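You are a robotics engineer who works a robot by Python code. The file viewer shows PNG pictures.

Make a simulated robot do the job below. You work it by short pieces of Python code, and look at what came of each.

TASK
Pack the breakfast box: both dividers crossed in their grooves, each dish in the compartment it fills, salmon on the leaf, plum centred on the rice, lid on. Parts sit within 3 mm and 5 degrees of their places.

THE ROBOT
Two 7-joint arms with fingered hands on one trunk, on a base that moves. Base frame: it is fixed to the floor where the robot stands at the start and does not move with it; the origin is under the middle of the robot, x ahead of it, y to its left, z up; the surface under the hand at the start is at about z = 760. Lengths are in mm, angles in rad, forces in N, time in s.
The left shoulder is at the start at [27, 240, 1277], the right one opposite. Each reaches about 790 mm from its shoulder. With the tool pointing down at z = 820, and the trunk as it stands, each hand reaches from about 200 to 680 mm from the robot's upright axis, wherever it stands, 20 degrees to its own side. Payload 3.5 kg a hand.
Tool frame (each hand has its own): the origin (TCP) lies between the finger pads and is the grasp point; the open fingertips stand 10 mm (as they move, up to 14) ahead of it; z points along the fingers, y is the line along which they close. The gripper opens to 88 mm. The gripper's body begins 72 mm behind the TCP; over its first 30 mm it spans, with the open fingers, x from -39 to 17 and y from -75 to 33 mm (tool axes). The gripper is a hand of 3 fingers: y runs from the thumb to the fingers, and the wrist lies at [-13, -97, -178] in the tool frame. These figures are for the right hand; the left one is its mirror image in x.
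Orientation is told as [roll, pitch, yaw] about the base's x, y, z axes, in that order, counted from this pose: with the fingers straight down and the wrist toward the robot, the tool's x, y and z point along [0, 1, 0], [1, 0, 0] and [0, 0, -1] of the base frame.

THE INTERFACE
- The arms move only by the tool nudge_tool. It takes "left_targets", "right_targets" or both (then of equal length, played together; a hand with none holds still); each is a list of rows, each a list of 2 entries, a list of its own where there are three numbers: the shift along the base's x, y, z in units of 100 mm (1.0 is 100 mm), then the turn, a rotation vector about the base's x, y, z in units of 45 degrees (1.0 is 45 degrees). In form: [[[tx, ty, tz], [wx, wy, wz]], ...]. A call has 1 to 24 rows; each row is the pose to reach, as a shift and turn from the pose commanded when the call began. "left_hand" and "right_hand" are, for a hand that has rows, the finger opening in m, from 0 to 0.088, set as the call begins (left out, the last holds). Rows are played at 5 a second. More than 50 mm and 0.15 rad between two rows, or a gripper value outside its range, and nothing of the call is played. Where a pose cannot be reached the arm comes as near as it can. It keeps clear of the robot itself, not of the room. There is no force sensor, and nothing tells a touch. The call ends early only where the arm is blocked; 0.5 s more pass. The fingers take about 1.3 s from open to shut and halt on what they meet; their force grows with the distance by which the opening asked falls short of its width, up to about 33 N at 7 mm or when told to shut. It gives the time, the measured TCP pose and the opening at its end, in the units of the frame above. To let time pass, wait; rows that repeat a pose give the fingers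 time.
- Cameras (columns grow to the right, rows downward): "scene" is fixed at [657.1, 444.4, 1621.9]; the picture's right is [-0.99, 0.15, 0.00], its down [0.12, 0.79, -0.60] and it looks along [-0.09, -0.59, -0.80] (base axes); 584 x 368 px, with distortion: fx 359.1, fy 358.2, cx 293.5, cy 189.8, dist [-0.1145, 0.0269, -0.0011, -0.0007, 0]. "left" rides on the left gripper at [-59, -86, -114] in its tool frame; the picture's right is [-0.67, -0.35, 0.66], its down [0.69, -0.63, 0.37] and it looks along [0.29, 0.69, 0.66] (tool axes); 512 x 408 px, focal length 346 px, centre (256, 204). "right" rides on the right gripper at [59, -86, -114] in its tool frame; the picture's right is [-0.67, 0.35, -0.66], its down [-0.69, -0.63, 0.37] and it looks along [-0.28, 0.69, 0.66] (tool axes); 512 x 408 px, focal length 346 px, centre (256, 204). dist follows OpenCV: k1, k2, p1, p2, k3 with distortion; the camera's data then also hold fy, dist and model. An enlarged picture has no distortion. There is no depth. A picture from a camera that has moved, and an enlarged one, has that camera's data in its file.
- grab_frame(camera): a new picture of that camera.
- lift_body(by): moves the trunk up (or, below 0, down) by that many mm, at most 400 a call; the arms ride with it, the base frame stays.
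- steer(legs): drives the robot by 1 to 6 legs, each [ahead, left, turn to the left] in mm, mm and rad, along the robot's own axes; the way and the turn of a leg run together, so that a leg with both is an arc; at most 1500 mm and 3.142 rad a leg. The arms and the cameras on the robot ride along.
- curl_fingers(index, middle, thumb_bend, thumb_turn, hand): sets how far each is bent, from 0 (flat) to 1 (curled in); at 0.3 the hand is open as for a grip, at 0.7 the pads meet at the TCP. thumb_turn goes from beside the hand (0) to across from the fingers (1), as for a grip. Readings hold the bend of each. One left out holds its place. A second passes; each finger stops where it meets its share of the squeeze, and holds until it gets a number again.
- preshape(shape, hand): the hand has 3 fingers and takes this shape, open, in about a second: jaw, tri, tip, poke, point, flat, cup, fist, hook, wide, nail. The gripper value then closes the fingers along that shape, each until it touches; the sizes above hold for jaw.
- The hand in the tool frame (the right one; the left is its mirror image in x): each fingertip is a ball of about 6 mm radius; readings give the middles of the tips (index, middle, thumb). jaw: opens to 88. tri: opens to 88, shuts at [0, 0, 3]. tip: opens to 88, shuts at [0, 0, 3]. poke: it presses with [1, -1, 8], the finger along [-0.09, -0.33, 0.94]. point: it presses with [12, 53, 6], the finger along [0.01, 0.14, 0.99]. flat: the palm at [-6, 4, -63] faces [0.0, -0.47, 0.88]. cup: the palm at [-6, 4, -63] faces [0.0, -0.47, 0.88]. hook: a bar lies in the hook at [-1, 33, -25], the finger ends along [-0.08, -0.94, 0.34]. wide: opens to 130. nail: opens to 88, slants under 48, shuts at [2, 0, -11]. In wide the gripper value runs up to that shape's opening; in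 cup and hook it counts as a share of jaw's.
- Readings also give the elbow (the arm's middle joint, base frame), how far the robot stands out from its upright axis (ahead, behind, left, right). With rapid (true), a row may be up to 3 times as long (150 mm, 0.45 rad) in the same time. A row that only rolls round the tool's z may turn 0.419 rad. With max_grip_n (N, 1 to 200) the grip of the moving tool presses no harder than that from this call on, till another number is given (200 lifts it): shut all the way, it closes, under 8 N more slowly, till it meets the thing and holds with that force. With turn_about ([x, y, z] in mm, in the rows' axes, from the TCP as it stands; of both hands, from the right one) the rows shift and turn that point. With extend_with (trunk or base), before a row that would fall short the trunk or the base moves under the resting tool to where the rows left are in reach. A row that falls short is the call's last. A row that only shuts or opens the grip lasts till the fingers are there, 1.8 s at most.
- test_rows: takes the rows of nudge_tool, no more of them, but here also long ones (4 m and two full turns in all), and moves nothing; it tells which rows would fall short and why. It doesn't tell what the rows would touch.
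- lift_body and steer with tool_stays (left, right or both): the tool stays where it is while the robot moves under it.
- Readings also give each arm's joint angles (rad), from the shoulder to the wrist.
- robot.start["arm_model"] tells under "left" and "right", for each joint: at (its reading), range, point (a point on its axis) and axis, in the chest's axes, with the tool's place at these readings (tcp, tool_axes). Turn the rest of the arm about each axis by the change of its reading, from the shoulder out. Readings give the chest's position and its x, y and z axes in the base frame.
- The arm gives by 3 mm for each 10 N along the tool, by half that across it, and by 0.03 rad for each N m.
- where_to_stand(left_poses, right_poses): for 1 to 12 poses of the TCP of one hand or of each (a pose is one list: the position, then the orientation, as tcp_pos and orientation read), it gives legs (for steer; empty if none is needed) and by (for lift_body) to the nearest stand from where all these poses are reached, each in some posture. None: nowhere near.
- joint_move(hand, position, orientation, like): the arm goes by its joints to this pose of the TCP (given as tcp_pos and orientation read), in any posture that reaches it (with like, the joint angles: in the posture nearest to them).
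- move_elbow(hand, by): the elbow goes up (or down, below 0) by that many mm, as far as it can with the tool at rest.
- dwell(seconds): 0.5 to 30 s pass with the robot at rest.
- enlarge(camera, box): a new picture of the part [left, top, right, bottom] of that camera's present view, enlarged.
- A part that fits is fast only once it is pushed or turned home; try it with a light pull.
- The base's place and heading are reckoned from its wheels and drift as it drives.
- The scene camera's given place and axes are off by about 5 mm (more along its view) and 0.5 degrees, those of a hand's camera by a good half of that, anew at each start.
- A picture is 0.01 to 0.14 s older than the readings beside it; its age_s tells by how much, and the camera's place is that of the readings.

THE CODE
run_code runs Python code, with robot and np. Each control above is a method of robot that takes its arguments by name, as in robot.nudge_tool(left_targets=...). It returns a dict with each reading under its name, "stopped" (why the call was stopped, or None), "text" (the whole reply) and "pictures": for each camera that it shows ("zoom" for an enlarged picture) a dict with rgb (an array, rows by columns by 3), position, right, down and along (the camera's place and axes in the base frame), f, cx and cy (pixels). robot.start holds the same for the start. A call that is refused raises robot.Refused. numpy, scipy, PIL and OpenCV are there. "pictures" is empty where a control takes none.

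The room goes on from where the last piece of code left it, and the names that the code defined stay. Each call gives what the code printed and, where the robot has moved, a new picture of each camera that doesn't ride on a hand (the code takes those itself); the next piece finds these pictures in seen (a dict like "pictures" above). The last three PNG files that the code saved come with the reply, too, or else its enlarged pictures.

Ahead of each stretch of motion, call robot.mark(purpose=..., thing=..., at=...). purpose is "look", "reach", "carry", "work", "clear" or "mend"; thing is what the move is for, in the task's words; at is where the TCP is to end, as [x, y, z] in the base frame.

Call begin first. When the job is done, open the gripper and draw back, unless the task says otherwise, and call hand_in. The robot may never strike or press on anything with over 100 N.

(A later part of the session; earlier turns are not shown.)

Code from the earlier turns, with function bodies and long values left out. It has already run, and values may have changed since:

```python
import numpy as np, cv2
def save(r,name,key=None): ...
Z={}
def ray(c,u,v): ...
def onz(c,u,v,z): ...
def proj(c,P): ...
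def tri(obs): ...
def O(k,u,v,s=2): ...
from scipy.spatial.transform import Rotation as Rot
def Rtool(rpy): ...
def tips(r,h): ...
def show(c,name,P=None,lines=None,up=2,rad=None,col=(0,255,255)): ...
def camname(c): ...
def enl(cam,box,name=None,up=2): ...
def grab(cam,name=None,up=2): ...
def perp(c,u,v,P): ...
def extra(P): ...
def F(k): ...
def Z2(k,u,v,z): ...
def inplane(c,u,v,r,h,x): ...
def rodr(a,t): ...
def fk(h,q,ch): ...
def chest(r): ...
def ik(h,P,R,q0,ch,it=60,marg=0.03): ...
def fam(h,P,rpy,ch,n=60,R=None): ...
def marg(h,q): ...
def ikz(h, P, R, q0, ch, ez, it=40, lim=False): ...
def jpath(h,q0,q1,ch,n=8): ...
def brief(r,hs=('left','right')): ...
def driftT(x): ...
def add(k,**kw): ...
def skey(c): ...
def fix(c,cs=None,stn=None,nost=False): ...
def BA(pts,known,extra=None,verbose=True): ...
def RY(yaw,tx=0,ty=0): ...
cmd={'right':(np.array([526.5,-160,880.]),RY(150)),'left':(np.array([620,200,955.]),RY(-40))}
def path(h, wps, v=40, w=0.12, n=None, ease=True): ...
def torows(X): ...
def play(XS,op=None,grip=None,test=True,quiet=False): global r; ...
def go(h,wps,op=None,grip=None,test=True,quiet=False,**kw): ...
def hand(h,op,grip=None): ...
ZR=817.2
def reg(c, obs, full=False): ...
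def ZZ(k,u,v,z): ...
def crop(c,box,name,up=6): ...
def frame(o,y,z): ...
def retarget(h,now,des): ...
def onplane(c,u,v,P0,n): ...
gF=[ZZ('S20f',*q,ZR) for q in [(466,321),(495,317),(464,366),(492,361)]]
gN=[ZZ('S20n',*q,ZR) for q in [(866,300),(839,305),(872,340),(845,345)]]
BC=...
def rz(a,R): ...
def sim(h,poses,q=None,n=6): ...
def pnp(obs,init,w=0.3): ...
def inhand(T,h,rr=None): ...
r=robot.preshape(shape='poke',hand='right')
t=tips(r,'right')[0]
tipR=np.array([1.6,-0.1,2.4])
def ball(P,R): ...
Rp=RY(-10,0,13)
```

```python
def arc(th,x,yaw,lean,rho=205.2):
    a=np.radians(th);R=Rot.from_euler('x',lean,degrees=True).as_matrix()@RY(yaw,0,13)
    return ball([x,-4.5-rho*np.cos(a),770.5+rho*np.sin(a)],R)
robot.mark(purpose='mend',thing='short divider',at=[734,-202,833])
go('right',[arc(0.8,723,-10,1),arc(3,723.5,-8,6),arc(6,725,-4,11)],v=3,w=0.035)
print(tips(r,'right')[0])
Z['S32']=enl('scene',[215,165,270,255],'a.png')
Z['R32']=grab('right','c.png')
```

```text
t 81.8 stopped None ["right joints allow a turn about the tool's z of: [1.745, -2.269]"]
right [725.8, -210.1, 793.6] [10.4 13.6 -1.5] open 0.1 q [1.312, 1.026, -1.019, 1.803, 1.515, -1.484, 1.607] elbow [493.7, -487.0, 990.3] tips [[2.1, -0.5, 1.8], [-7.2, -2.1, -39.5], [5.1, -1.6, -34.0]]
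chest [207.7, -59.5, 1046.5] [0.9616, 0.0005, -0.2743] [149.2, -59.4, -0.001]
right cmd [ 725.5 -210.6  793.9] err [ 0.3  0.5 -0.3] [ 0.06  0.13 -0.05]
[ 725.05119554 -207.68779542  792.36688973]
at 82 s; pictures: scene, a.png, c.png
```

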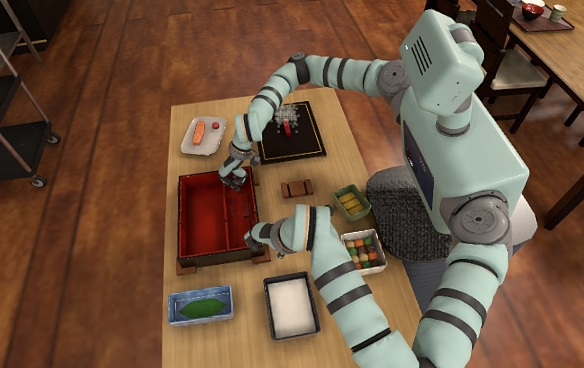

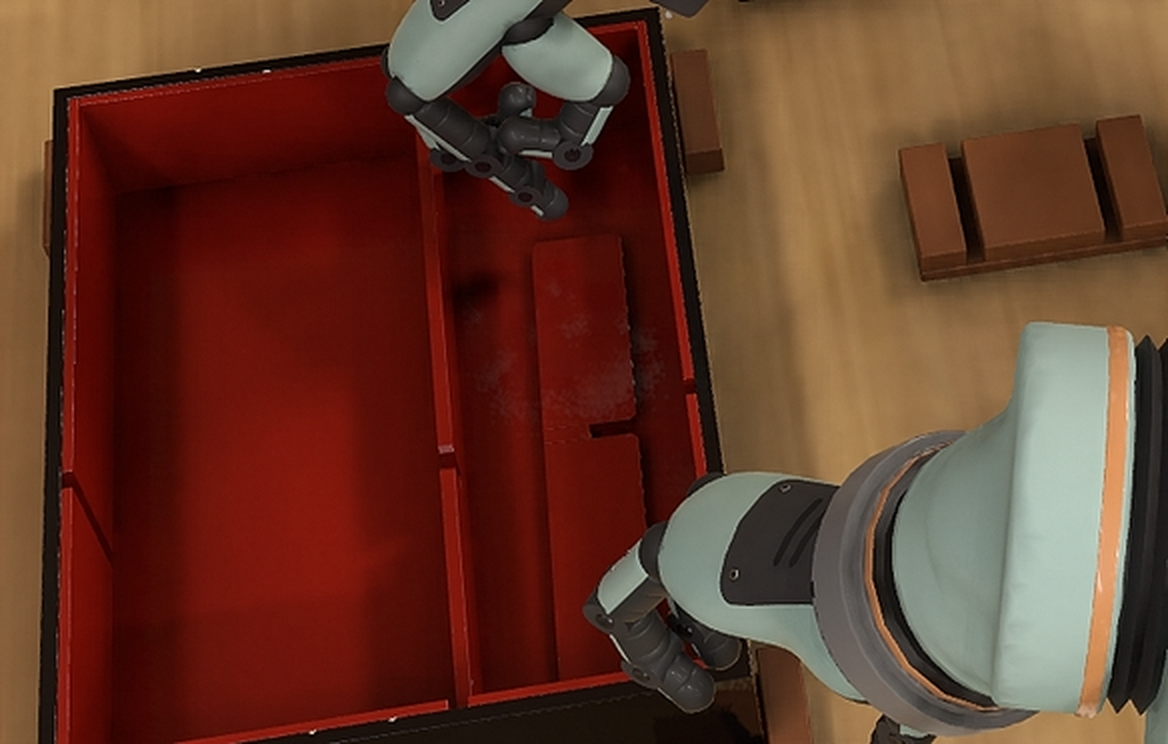

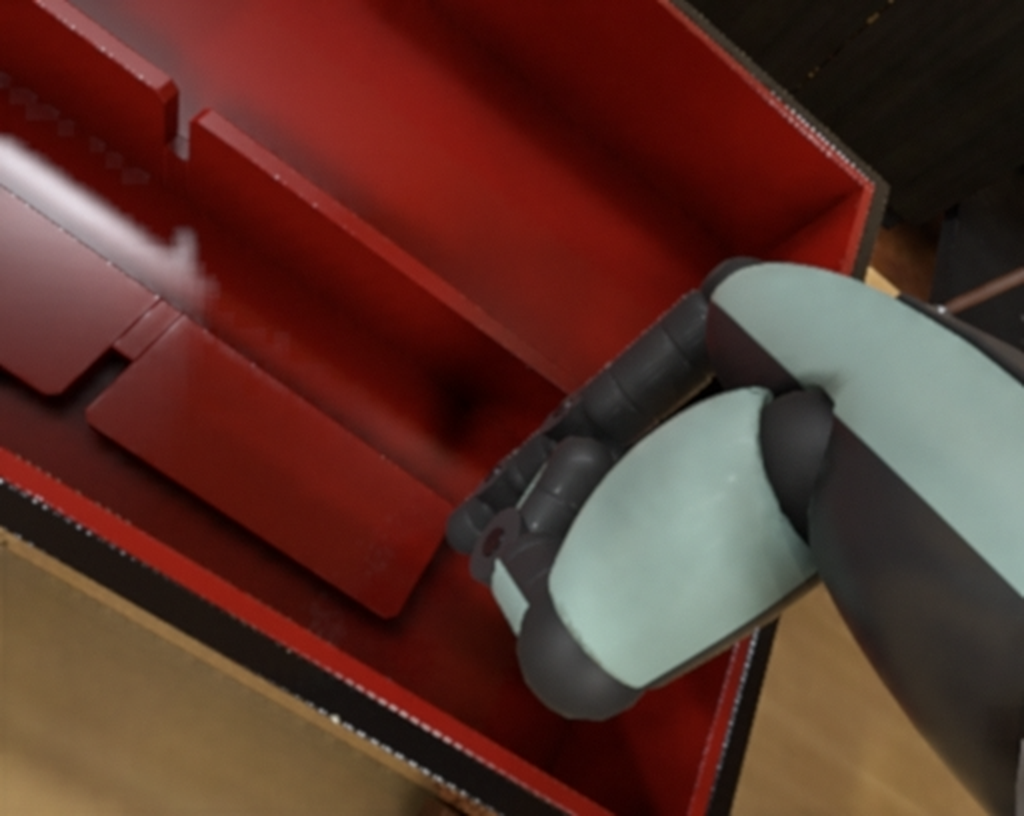

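```python
def edge_pos(c,P0,P1,w=4,z=ZR,n=60):
    # mean grey profile across the world line P0-P1
    c=fix(c);P0=np.array(P0,float);P1=np.array(P1,float);d=(P1-P0)/np.linalg.norm(P1-P0);nn=np.array([-d[1],d[0]])
    ss=np.arange(-w,w+.01,.1);g=c['rgb'][:,:,0].astype(np.float32);out=[]
    for s in ss:
        Q=np.c_[np.linspace(P0,P1,n)+nn*s,np.full(n,z)];uv=(proj(c,Q)-0.5).astype(np.float32)
        out.append(cv2.remap(g,uv[:,:1].copy(),uv[:,1:].copy(),cv2.INTER_LINEAR).mean())
    gr=np.abs(np.gradient(np.convolve(out,np.ones(5)/5,'same')))[5:-5];i=gr.argmax();k=slice(max(i-4,0),i+5)
    return round(float((ss[5:-5][k]*gr[k]).sum()/gr[k].sum()),2)
for k in ['S_box','S20','S29','S31','S32']:
    print(k,edge_pos(Z[k],[830,-266.7],[885,-265.5],3),edge_pos(Z[k],[887.9,-30],[892,-230],3))
Z['L32']=enl('left',[330,170,450,270],'a.png')
Z['S32c']=enl('scene',[170,245,215,280],'b.png')
```

```text
S_box 0.1 0.31
S20 -0.6 0.4
S29 -0.51 0.49
S31 -0.5 0.49
S32 -0.01 0.61
at 82 s; pictures: a.png, b.png
```

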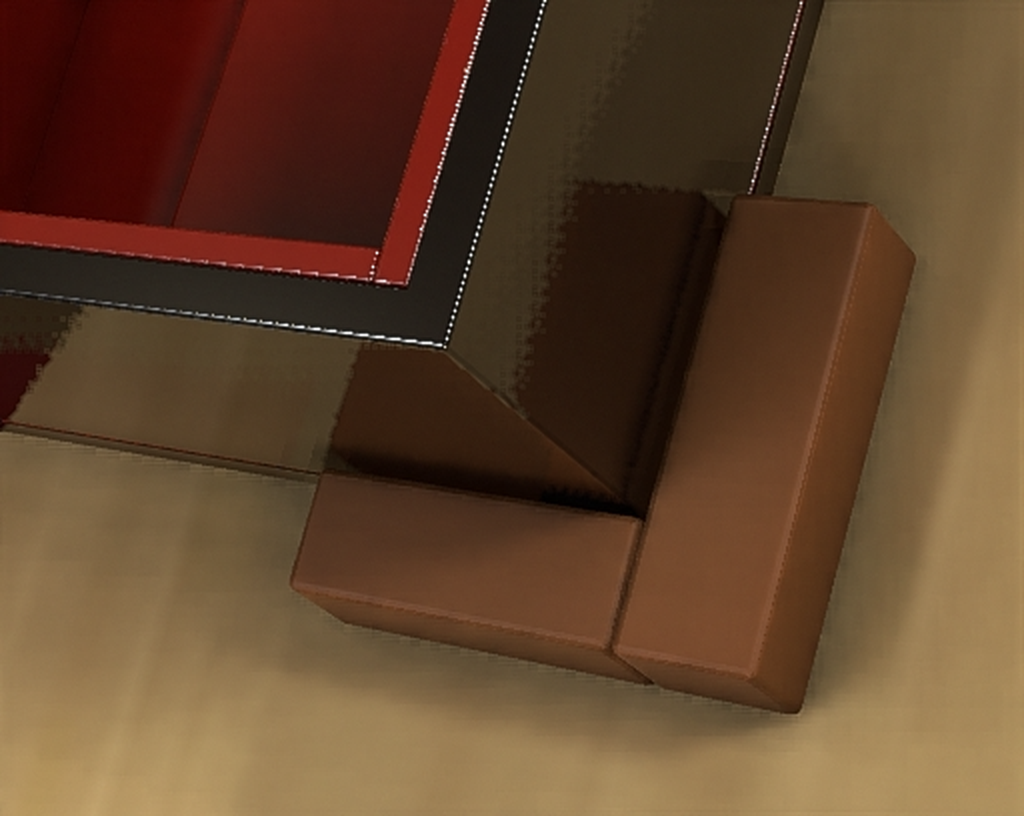

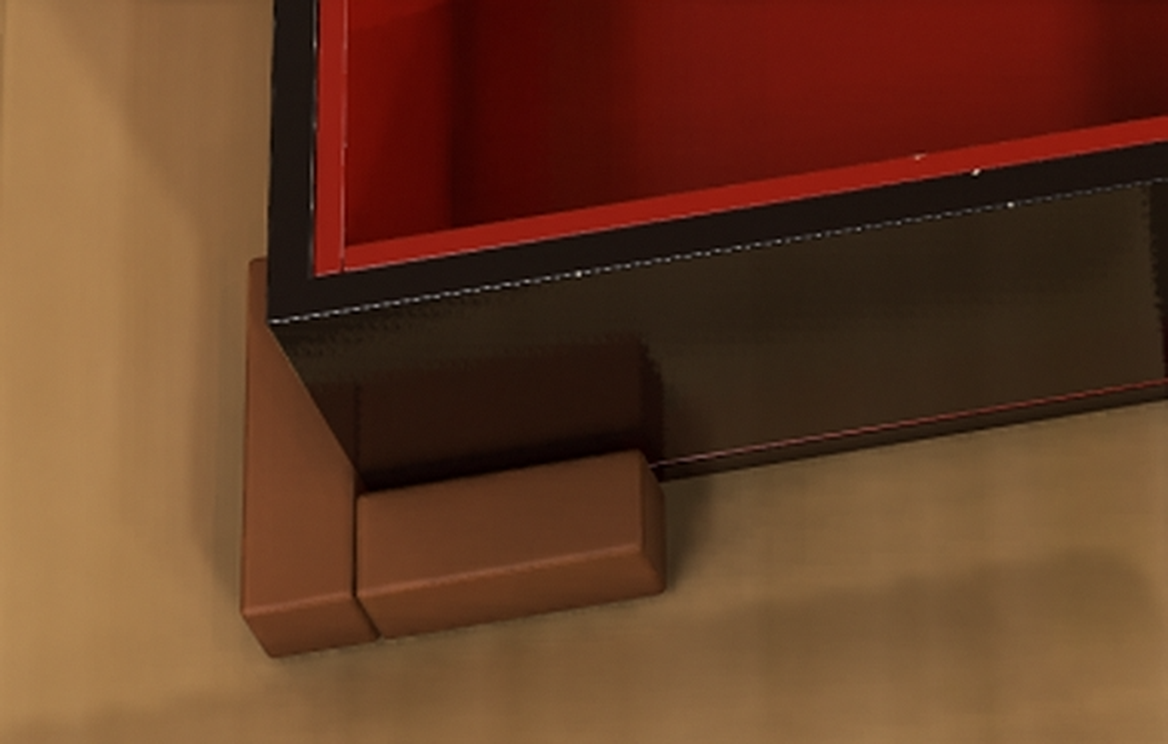

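```python
Rp=RY(-10,0,12)
go('right',[ball([723,-217,783],Rp)+(8,),ball([723,-216,771.0],Rp)+(6,),ball([723,-207.3,771.0],Rp)+(3,)],w=0.06)
print(tips(r,'right')[0])
Z['S33']=enl('scene',[215,165,270,255]);k='S33';print(edge_pos(Z[k],[830,-266.7],[885,-265.5],3),edge_pos(Z[k],[690,-269.7],[700,-269.5],3))
Z['S33b']=enl('scene',[228,185,260,212]);show(F('S33b'),'b.png',tips(r,'right')[:1],rad=6)
Z['R33']=enl('right',[180,230,270,310],'c.png')
```

```text
t 84.1 stopped None ["right joints allow a turn about the tool's z of: [1.571, -2.618]"]
right [723.9, -210.8, 775.3] [-2.1 11.6 -9.9] open 0.1 q [1.405, 0.929, -1.161, 1.782, 1.47, -1.73, 1.869] elbow [514.3, -454.2, 992.8] tips [[2.1, -0.5, 1.8], [-7.2, -2.1, -39.5], [5.1, -2.8, -33.8]]
chest [206.3, -60.4, 1047.4] [0.962, 0.0004, -0.2732] [149.2, -59.5, -0.001]
right cmd [ 723.3 -208.9  773.4] err [ 0.6 -1.9  1.9] [-0.04 -0.18  0.31]
[ 723.39469708 -208.64893061  773.56288473]
0.8 -0.98
at 84 s; pictures: scene, b.png, c.png
```

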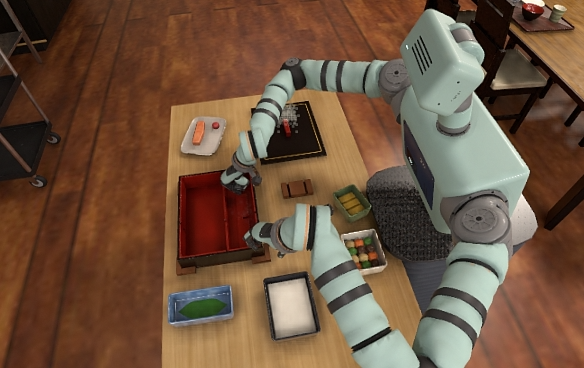

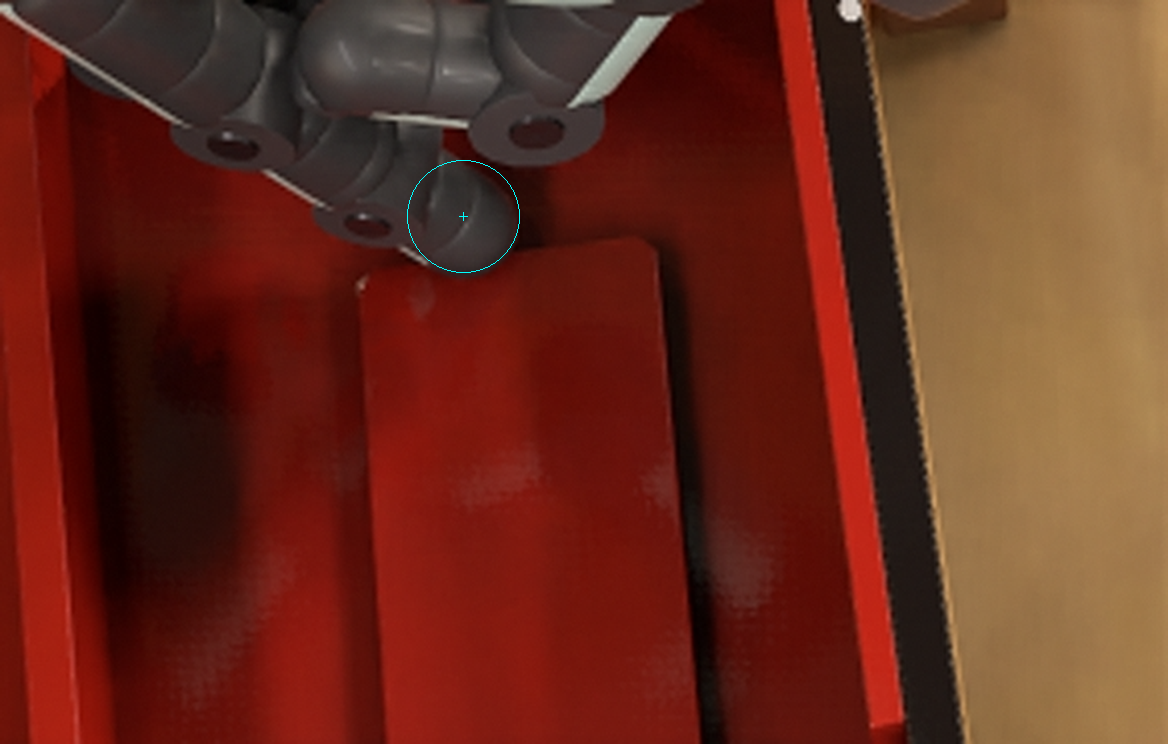

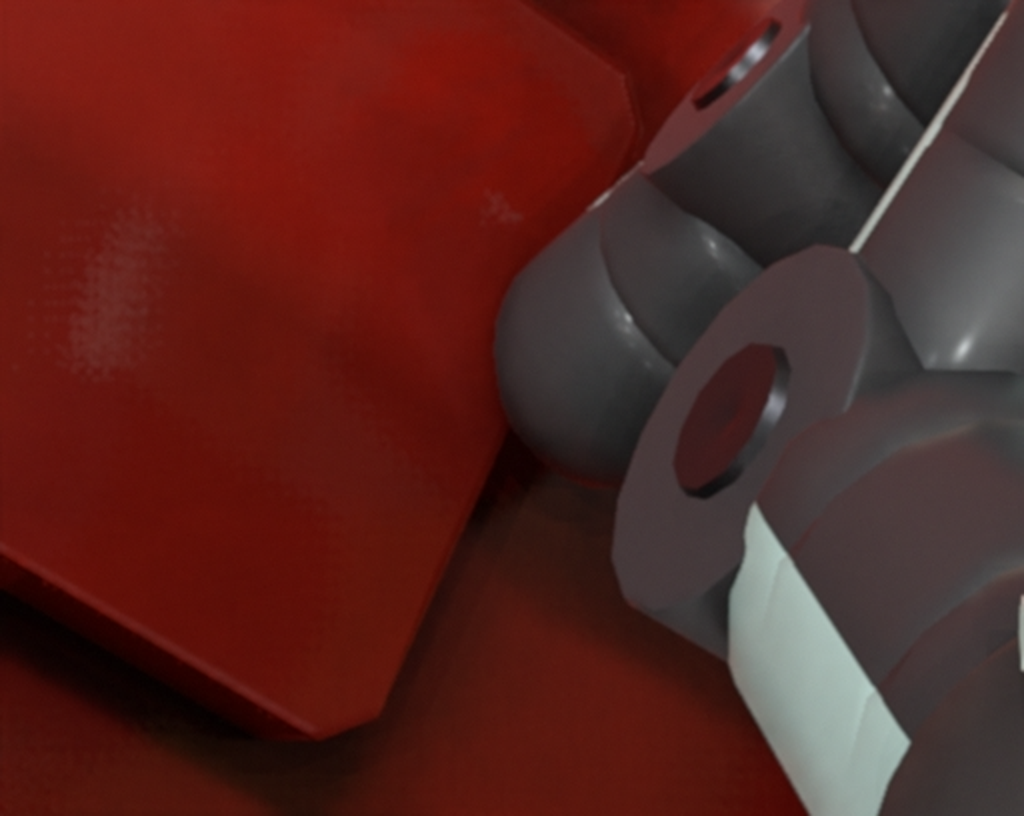

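```python
def arc(th,x,yaw,lean,rho=201.8):
    a=np.radians(th);R=Rot.from_euler('x',lean,degrees=True).as_matrix()@RY(yaw,0,12)
    return ball([x,-4.5-rho*np.cos(a),770.5+rho*np.sin(a)],R)
go('right',[arc(0.7,723,-10,3),arc(2.8,723,-10,9)],v=3,w=0.035)
print(tips(r,'right')[0])
Z['S34']=enl('scene',[215,165,270,255],'a.png');k='S34';print(edge_pos(Z[k],[830,-266.7],[885,-265.5],3))
Z['S34b']=enl('scene',[228,185,260,212]);show(F('S34b'),'b.png',tips(r,'right')[:1],rad=6)
Z['R34']=enl('right',[180,230,270,310],'c.png')
```

```text
t 85.6 stopped None ["right joints allow a turn about the tool's z of: [1.571, -2.443]"]
right [725.8, -210.0, 780.9] [ 6.7 13.2 -8.6] open 0.1 q [1.342, 0.988, -1.079, 1.805, 1.47, -1.58, 1.798] elbow [501.9, -471.9, 990.9] tips [[1.3, 4.2, 4.8], [-7.2, -2.1, -39.5], [4.8, -2.3, -33.8]]
chest [206.0, -60.1, 1046.7] [0.9617, 0.0007, -0.2742] [149.3, -59.3, -0.001]
right cmd [ 723.3 -208.   782.5] err [ 2.5 -2.  -1.6] [-0.28  0.01 -0.29]
[ 729.07436294 -208.622414    775.44557023]
0.71
at 86 s; pictures: scene, a.png, b.png, c.png
```

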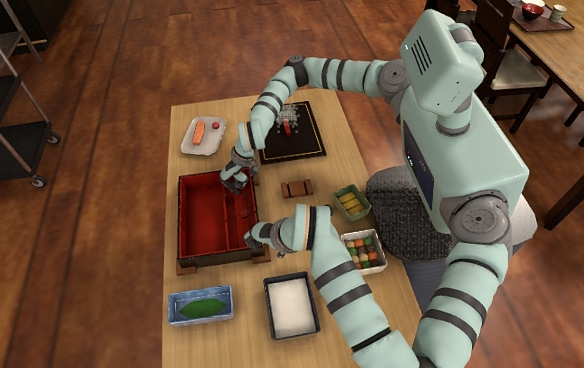

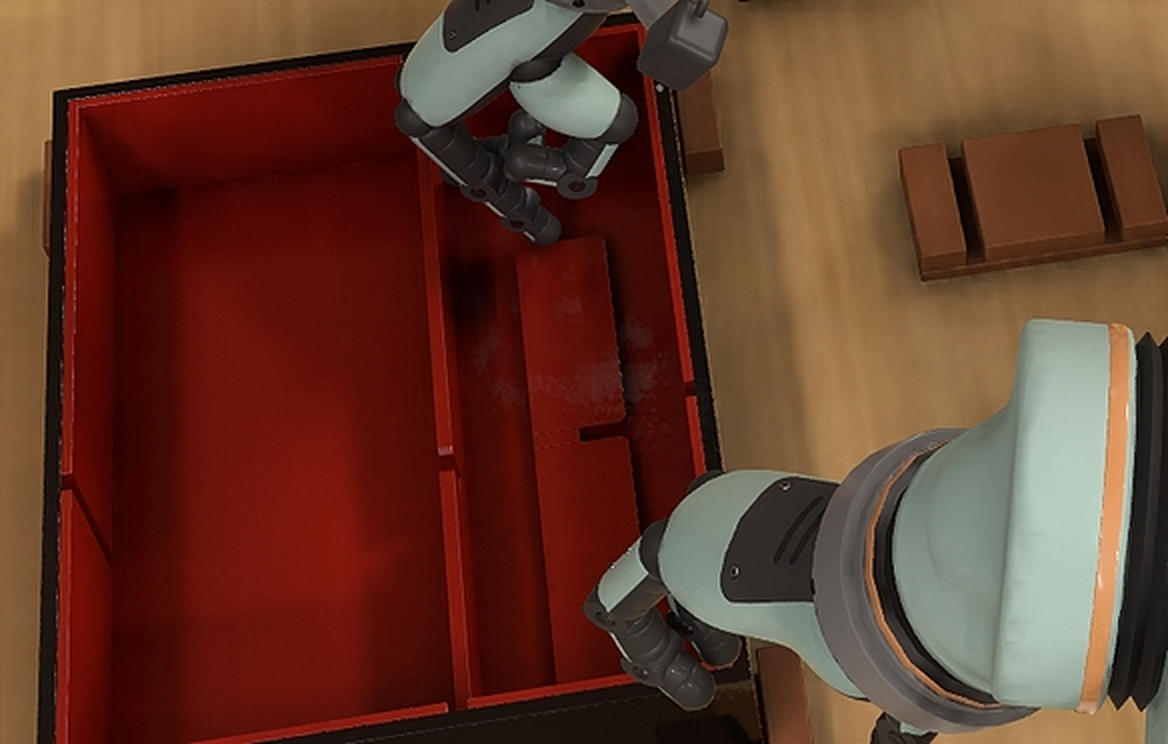

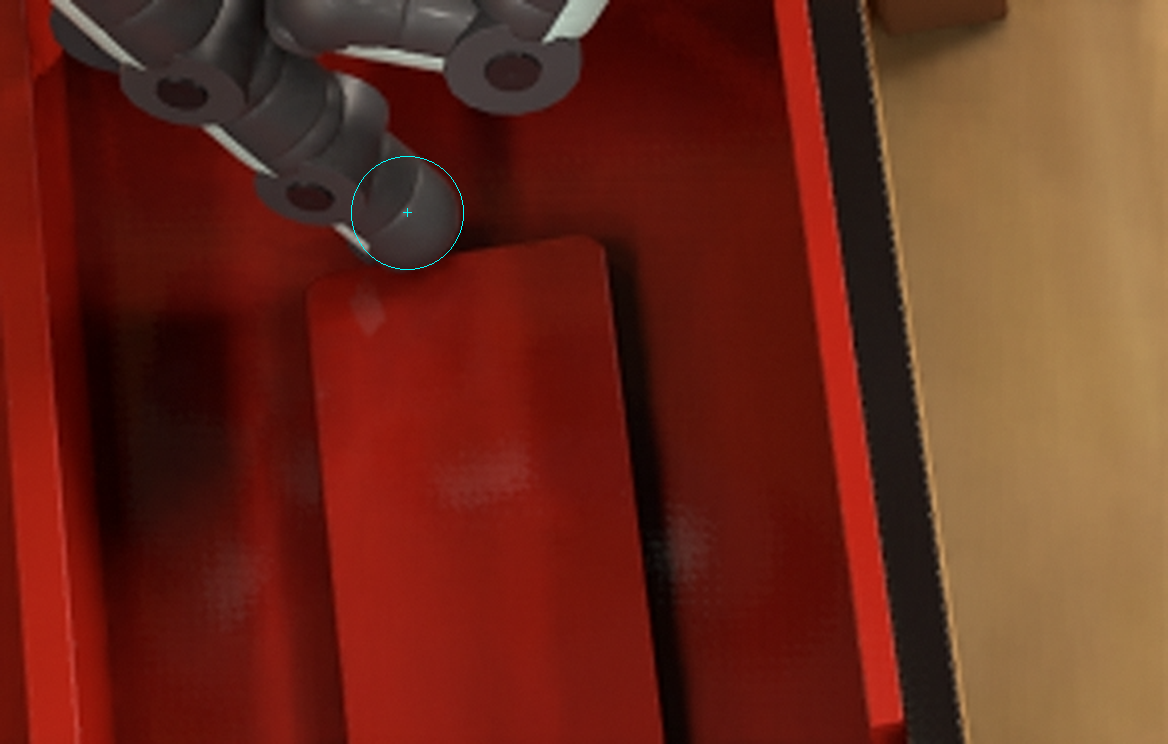

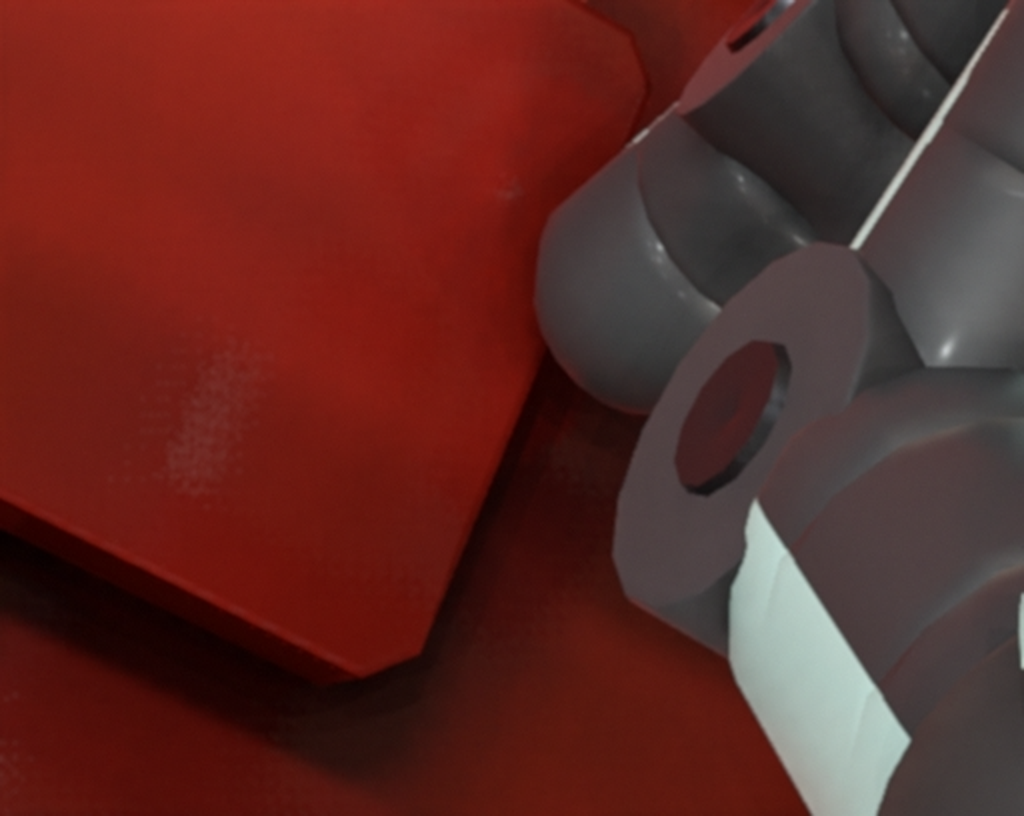

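```python
for s,rr,a,b in [('S33b','R33',(657,252),(318,738)),('S33b','R33',(642,238),(380,714)),('S34b','R34',(605,250),(366,677)),('S34b','R34',(588,235),(421,652)),('S34b','R34',(308,291),(632,35))]:
    print(tri([(F(s),a[0]/2,a[1]/2),(F(rr),b[0]/2,b[1]/2)]))
print(tri([(F('S33b'),461/2,220/2),(F('R33'),612/2,366/2)]),tri([(F('S34b'),406/2,215/2),(F('R34'),648/2,298/2)]))
```

```text
(array([ 704.4, -209.8,  762. ]), [0.6, 0.6])
(array([ 705.9, -210.9,  763.8]), [0.9, 0.9])
(array([ 709.6, -208.8,  764.6]), [0.4, 0.4])
(array([ 711.3, -210.2,  765.9]), [0.5, 0.5])
(array([ 741.5, -206.3,  768. ]), [0.8, 0.8])
(array([ 724.2, -213.3,  767.1]), [0.1, 0.1]) (array([ 729.7, -211.8,  771.1]), [0.1, 0.1])
at 86 s; pictures: none, as the robot has not moved
```

```python
go('right',[arc(7.5,725,-8,17,201.6)],v=4,w=0.035)
print(tips(r,'right')[0])
Z['S35']=enl('scene',[215,165,270,255],'a.png');k='S35';print(edge_pos(Z[k],[830,-266.7],[885,-265.5],3))
Z['R35']=grab('right','c.png')
```

```text
t 87.0 stopped None ["right joints allow a turn about the tool's z of: [1.745, -2.269]"]
right [726.5, -209.6, 798.4] [15.4 13.6 -4.6] open 0.1 q [1.281, 1.051, -0.988, 1.82, 1.503, -1.424, 1.662] elbow [486.5, -491.7, 987.2] tips [[1.4, 0.1, 2.0], [-7.2, -2.1, -39.5], [4.8, -2.3, -33.8]]
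chest [206.6, -61.2, 1046.3] [0.9616, 0.0009, -0.2743] [149.2, -59.4, -0.001]
right cmd [ 725.4 -206.6  798.6] err [ 1.1 -3.  -0.2] [-0.23 -0.15 -0.23]
[ 726.38306734 -207.70340242  796.86401681]
1.09
at 87 s; pictures: scene, a.png, c.png
```

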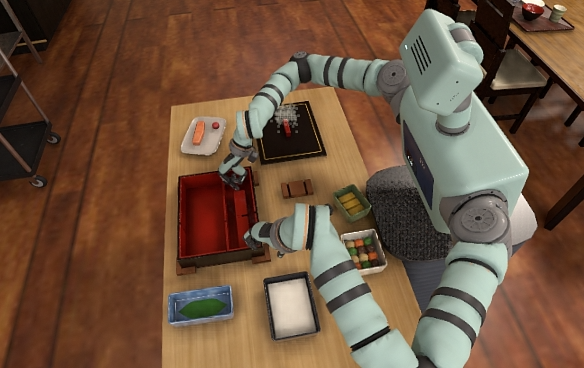

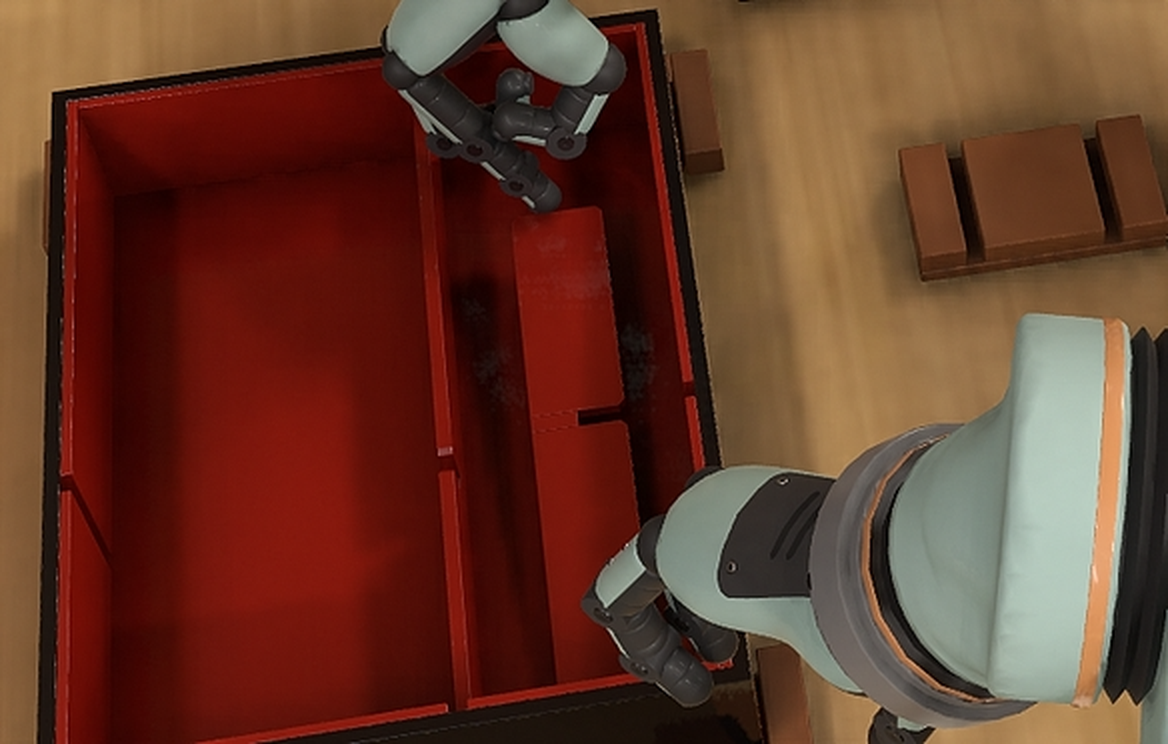

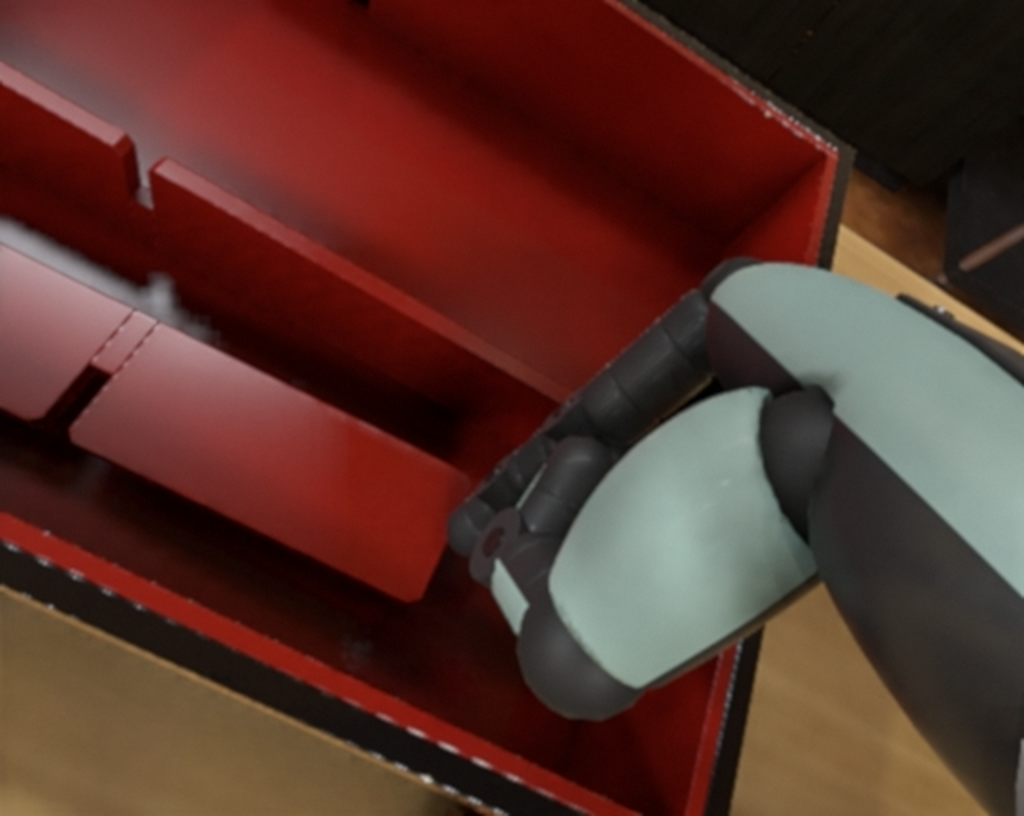

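```python
th=21.3
RL=Rot.from_euler('x',-th,degrees=True).as_matrix()@RY(1.2)
nrm=np.array([0,np.sin(np.radians(th)),np.cos(np.radians(th))])
G=np.array([723.3,-3.9-95*np.cos(np.radians(th)),768.5+95*np.sin(np.radians(th))]);print(G)
XR=path('right',[arc(12,725.3,-7,18,201.8),arc(17,725.5,-6,19,201.9),arc(22,725.7,-5,20,202)],n=9)
XL=path('left',[(G+nrm*75+[-10,15,0],Rot.from_euler('x',-15,degrees=True).as_matrix()@RY(-8),25),(G+nrm*35,RL,14)],n=9)
play({'right':XR,'left':XL},{'left':38})
print(tips(r,'right')[0],tips(r,'left'))
Z['S36']=enl('scene',[215,165,270,255],'a.png')
Z['L36']=grab('left','b.png');Z['R36']=grab('right','c.png')
```

```text
[723.3        -92.41066662 803.00886689]
t 90.2 stopped None ["left joints allow a turn about the tool's z of: [0.873, -0.873]", "right joints allow a turn about the tool's z of: [1.745, -2.094]"]
right [726.7, -198.8, 848.3] [19.3 12.9 -0.8] open 0.1 q [1.342, 1.086, -0.935, 1.841, 1.625, -1.431, 1.616] elbow [489.1, -495.3, 1005.9] tips [[1.9, 0.8, 2.9], [-7.2, -2.1, -39.5], [4.8, -2.3, -33.8]]
left [722.4, -80.5, 833.8] [-21.    0.2   1. ] open 36.5 q [1.44, 0.696, -1.08, 1.836, 1.173, -1.504, 2.025] elbow [542.5, 273.8, 975.5] tips [[-5.1, 23.1, 3.9], [8.8, 25.4, 3.5], [-0.4, -26.4, 2.8]]
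chest [207.0, -62.0, 1046.2] [0.9618, 0.0011, -0.2739] [149.2, -59.4, -0.001]
right cmd [ 726.2 -194.1  847.8] err [ 0.5 -4.7  0.5] [-0.15 -0.08 -0.12]
left cmd [723.3 -79.7 835.6] err [-0.9 -0.8 -1.8] [ 0.33 -0.2  -0.15]
[ 727.04724047 -196.05466923  846.06335451] [[745.59389265 -86.26450876 831.89113056]
 [747.65206849 -73.10511448 827.2808969 ]
 [696.01752549 -82.32432368 831.43422702]]
at 90 s; pictures: scene, a.png, b.png, c.png
```

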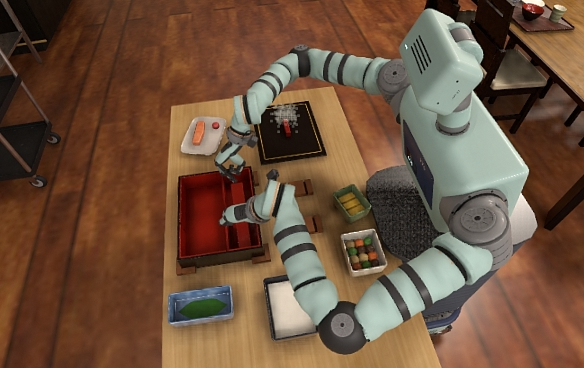

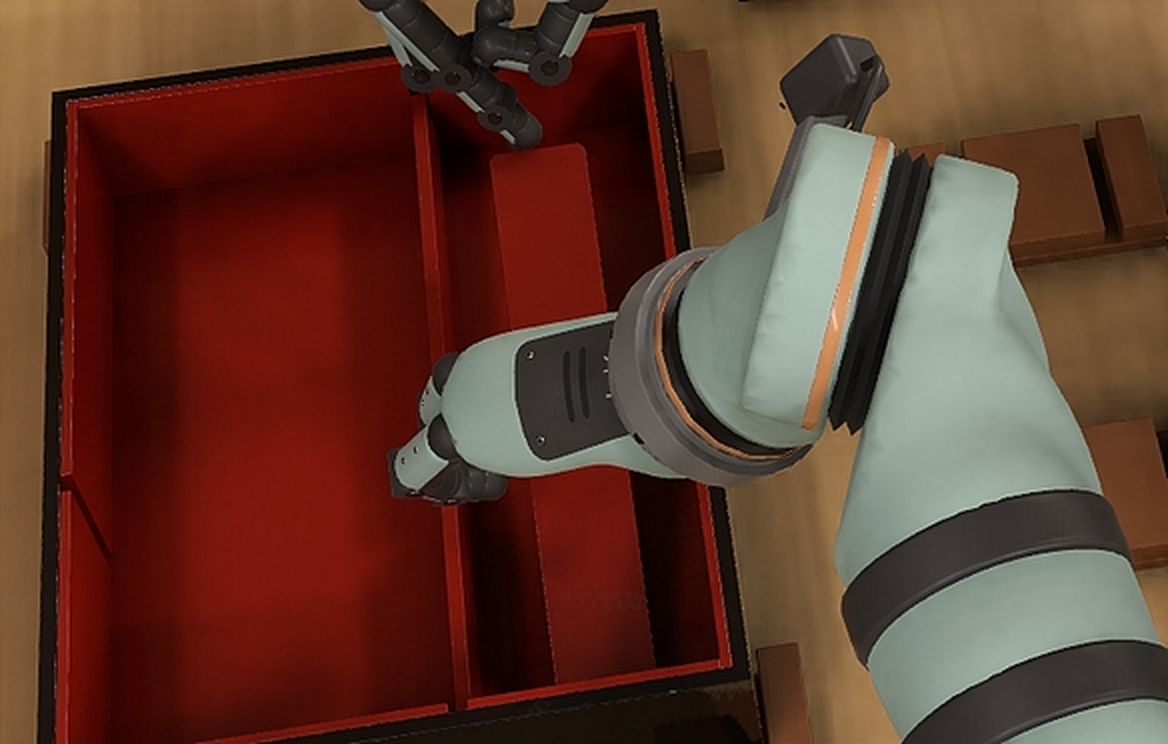

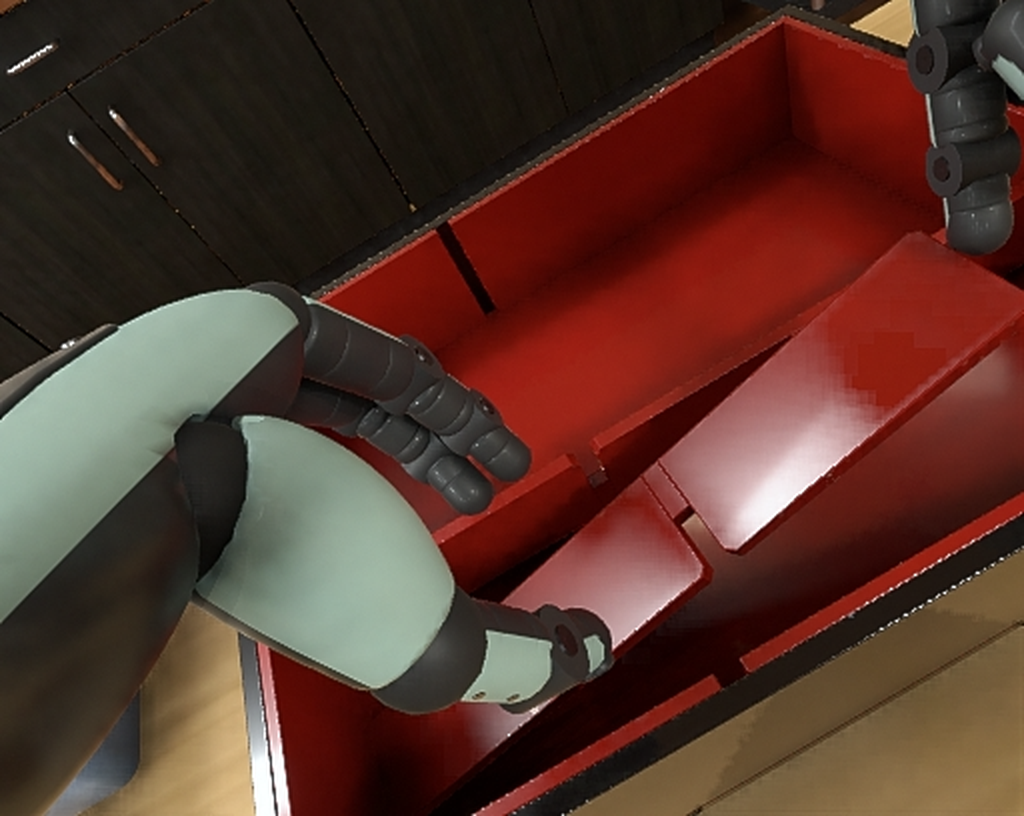

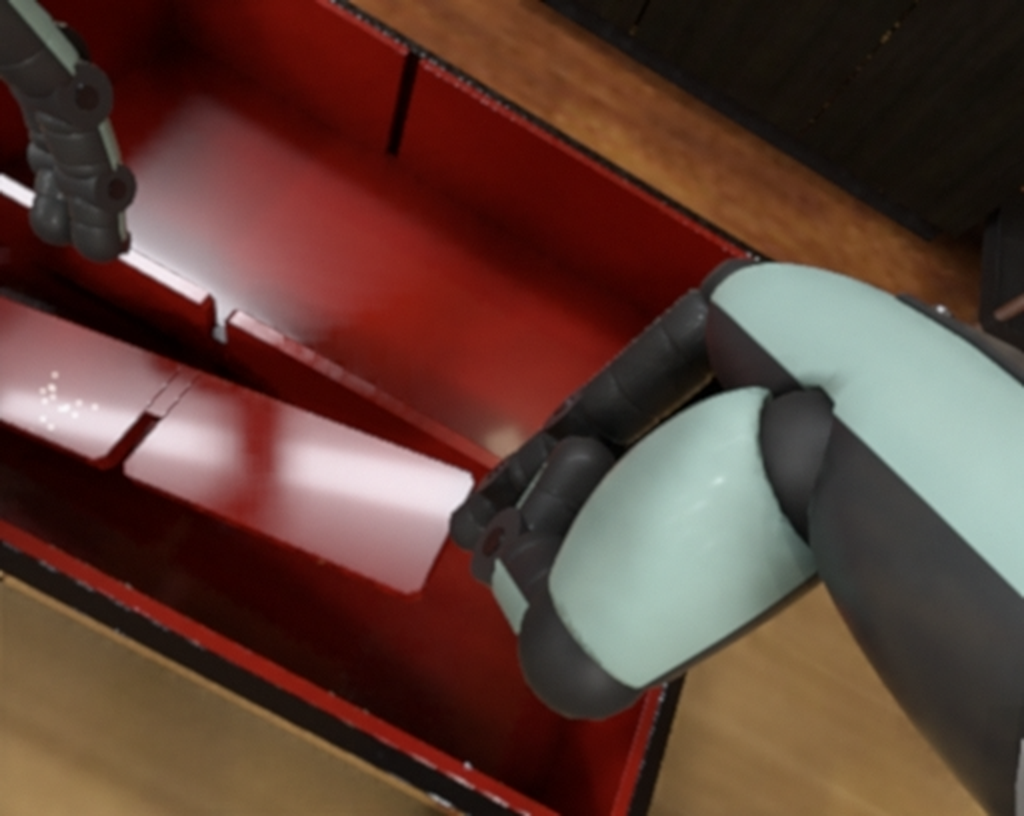

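```python
Z['L36b']=enl('left',[280,100,512,320],'a.png')
Z['L36c']=enl('left',[200,200,370,370]);show(F('L36c'),'b.png',tips(r,'left'),rad=6)
```

```text
at 90 s; pictures: a.png, b.png
```

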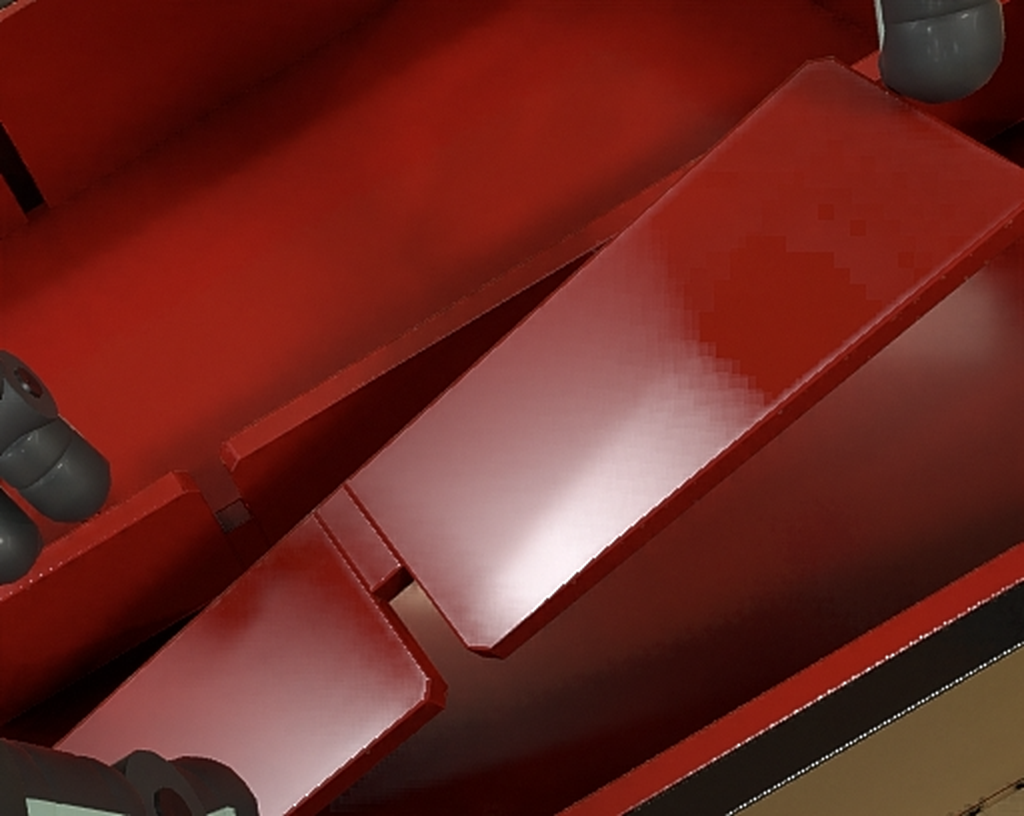

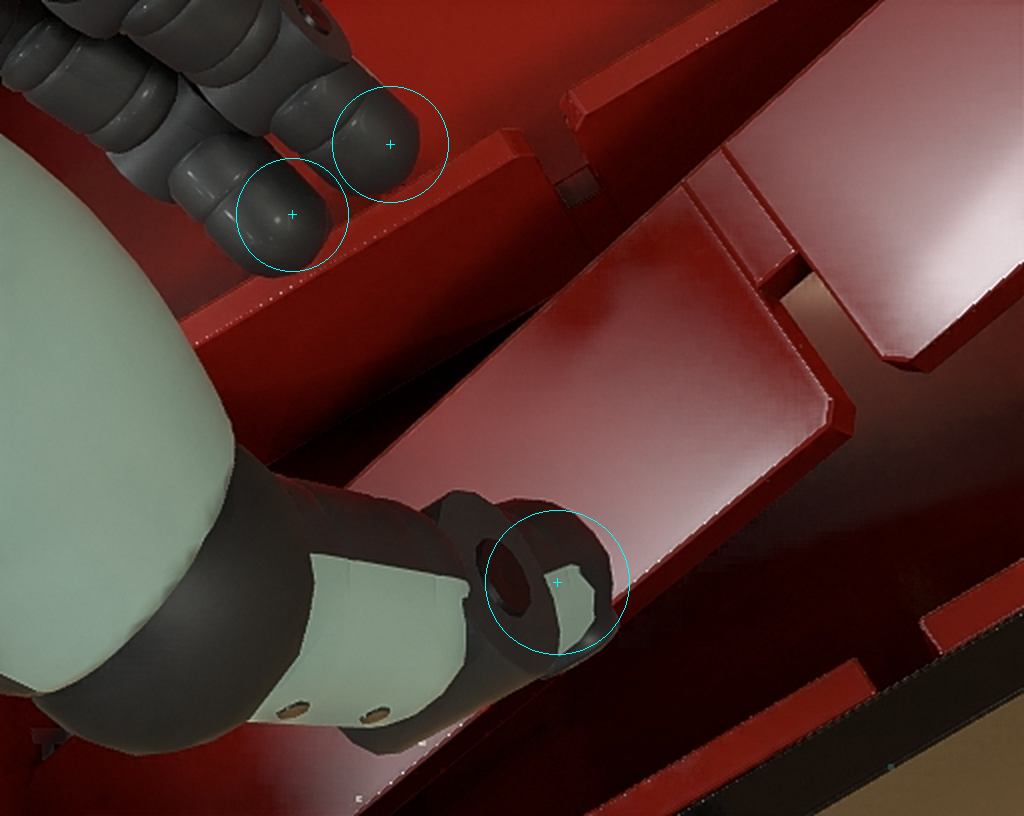

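```python
sh=np.array([0.3,1.55,0])
cL=reg(Z['L36'],[(436,226,gF[2]+sh),(449,221,gF[0]+sh),(785,14,BC['red_FR']+sh),(749,671,gN[0]+sh),(722,686,gN[2]+sh),(740,660,gN[1]+sh),(711,675,gN[3]+sh)])
def like(cr,k):
    d=dict(cr);d.update({a:Z[k][a] for a in('f','cx','cy','rgb')});return d
cb=like(cL,'L36b')
PM=dict(tR1=[15.9,-99.2,2.2],tR2=[13.9,-101.2,2.2],bR1=[-15.9,-99.2,2.2],bR2=[-13.9,-101.2,2.2],s1=[15.9,-21.3,2.2],s2=[15.9,-15.2,2.2],s3=[0.3,-21.3,2.2],s4=[0.3,-15.2,2.2],m1=[-15.9,-23.3,2.2],m1b=[-13.9,-21.3,2.2],m2=[-15.9,-13.2,2.2],m2b=[-13.9,-15.2,2.2])
obs=[(cb,809,61,PM['tR1']),(cb,834,58,PM['tR2']),(cb,346,485,PM['s1']),(cb,315,514,PM['s2']),(cb,401,566,PM['s3']),(cb,371,592,PM['s4']),(cb,490,648,PM['m1']),(cb,468,645,PM['m1b']),(cb,427,699,PM['m2']),(cb,429,680,PM['m2b']),
(F('S36'),491,160,PM['tR1']),(F('S36'),496,154,PM['tR2']),(F('S36'),584,149,PM['bR1']),(F('S36'),578,144,PM['bR2'])]
T=pnp(obs,frame(G,[0,np.cos(.37),-np.sin(.37)],nrm))
print(T[0].round(1),T[1].round(3),'left end',(T[0]+T[1]@[0,101.2,-2.2]).round(1))
obs0=[(F('L36b'),u,v,m) for c,u,v,m in obs[:10]]
T0=pnp(obs0,T);print(T0[0].round(1),T0[1].round(3))
for TT in (T,T0):
    a=inhand(TT,'left');print(a[0].round(1),a[1].round(3))
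```

```text
reg [ 0.2 -0.2  0.5  1.8  2.9 -0.3] [0.81, 0.44, 0.65, 0.15, 0.31, 0.58, 0.5]
pnp [0.3, 0.2, 0.2, 0.3, 0.7, 0.2, 0.2, 0.2, 0.1, 0.4, 0.6, 0.4, 0.5, 0.3]
[722.1 -98.3 803.3] [[ 1.    -0.022 -0.006]
 [ 0.023  0.935  0.353]
 [-0.002 -0.353  0.936]] left end [719.8  -4.4 765.5]
pnp [0.1, 0.1, 0.0, 0.1, 0.6, 0.3, 0.1, 0.2, 0.2, 0.3]
[720.5 -97.8 805. ] [[ 0.999 -0.035  0.027]
 [ 0.023  0.941  0.338]
 [-0.037 -0.337  0.941]]
[-5.7 -0.5 34.9] [[ 0.005  1.    -0.005]
 [ 1.    -0.005 -0.004]
 [-0.004 -0.005 -1.   ]]
[-5.8 -2.1 33.1] [[ 0.018  1.    -0.021]
 [ 0.999 -0.017  0.029]
 [ 0.029 -0.022 -0.999]]
at 90 s; pictures: none, as the robot has not moved
```

```python
P,R=cmd['left']
go('left',[(P+R@[0,-0.5,32.5],R)],v=8)
Z['L37']=grab('left','a.png');Z['R37']=grab('right','b.png')
Z['L37c']=enl('left',[200,170,370,340],'c.png')
a=inhand(T,'left');print(a[0].round(1))
```

```text
t 91.6 stopped None ["left joints allow a turn about the tool's z of: [0.873, -0.873]"]
left [721.8, -92.1, 804.9] [-21.    0.4   0.8] open 36.4 q [1.398, 0.641, -1.108, 1.787, 1.089, -1.466, 2.019] elbow [539.6, 260.0, 955.9] tips [[-5.1, 23.1, 3.9], [8.8, 25.4, 3.5], [-0.4, -26.4, 2.8]]
chest [207.2, -62.1, 1046.3] [0.9617, 0.0012, -0.2741] [149.3, -59.4, -0.001]
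left cmd [722.8 -91.5 805.3] err [-1.  -0.6 -0.4] [ 0.27 -0.03 -0.32]
[-5.2  0.2  3.7]
at 92 s; pictures: scene, a.png, b.png, c.png
```

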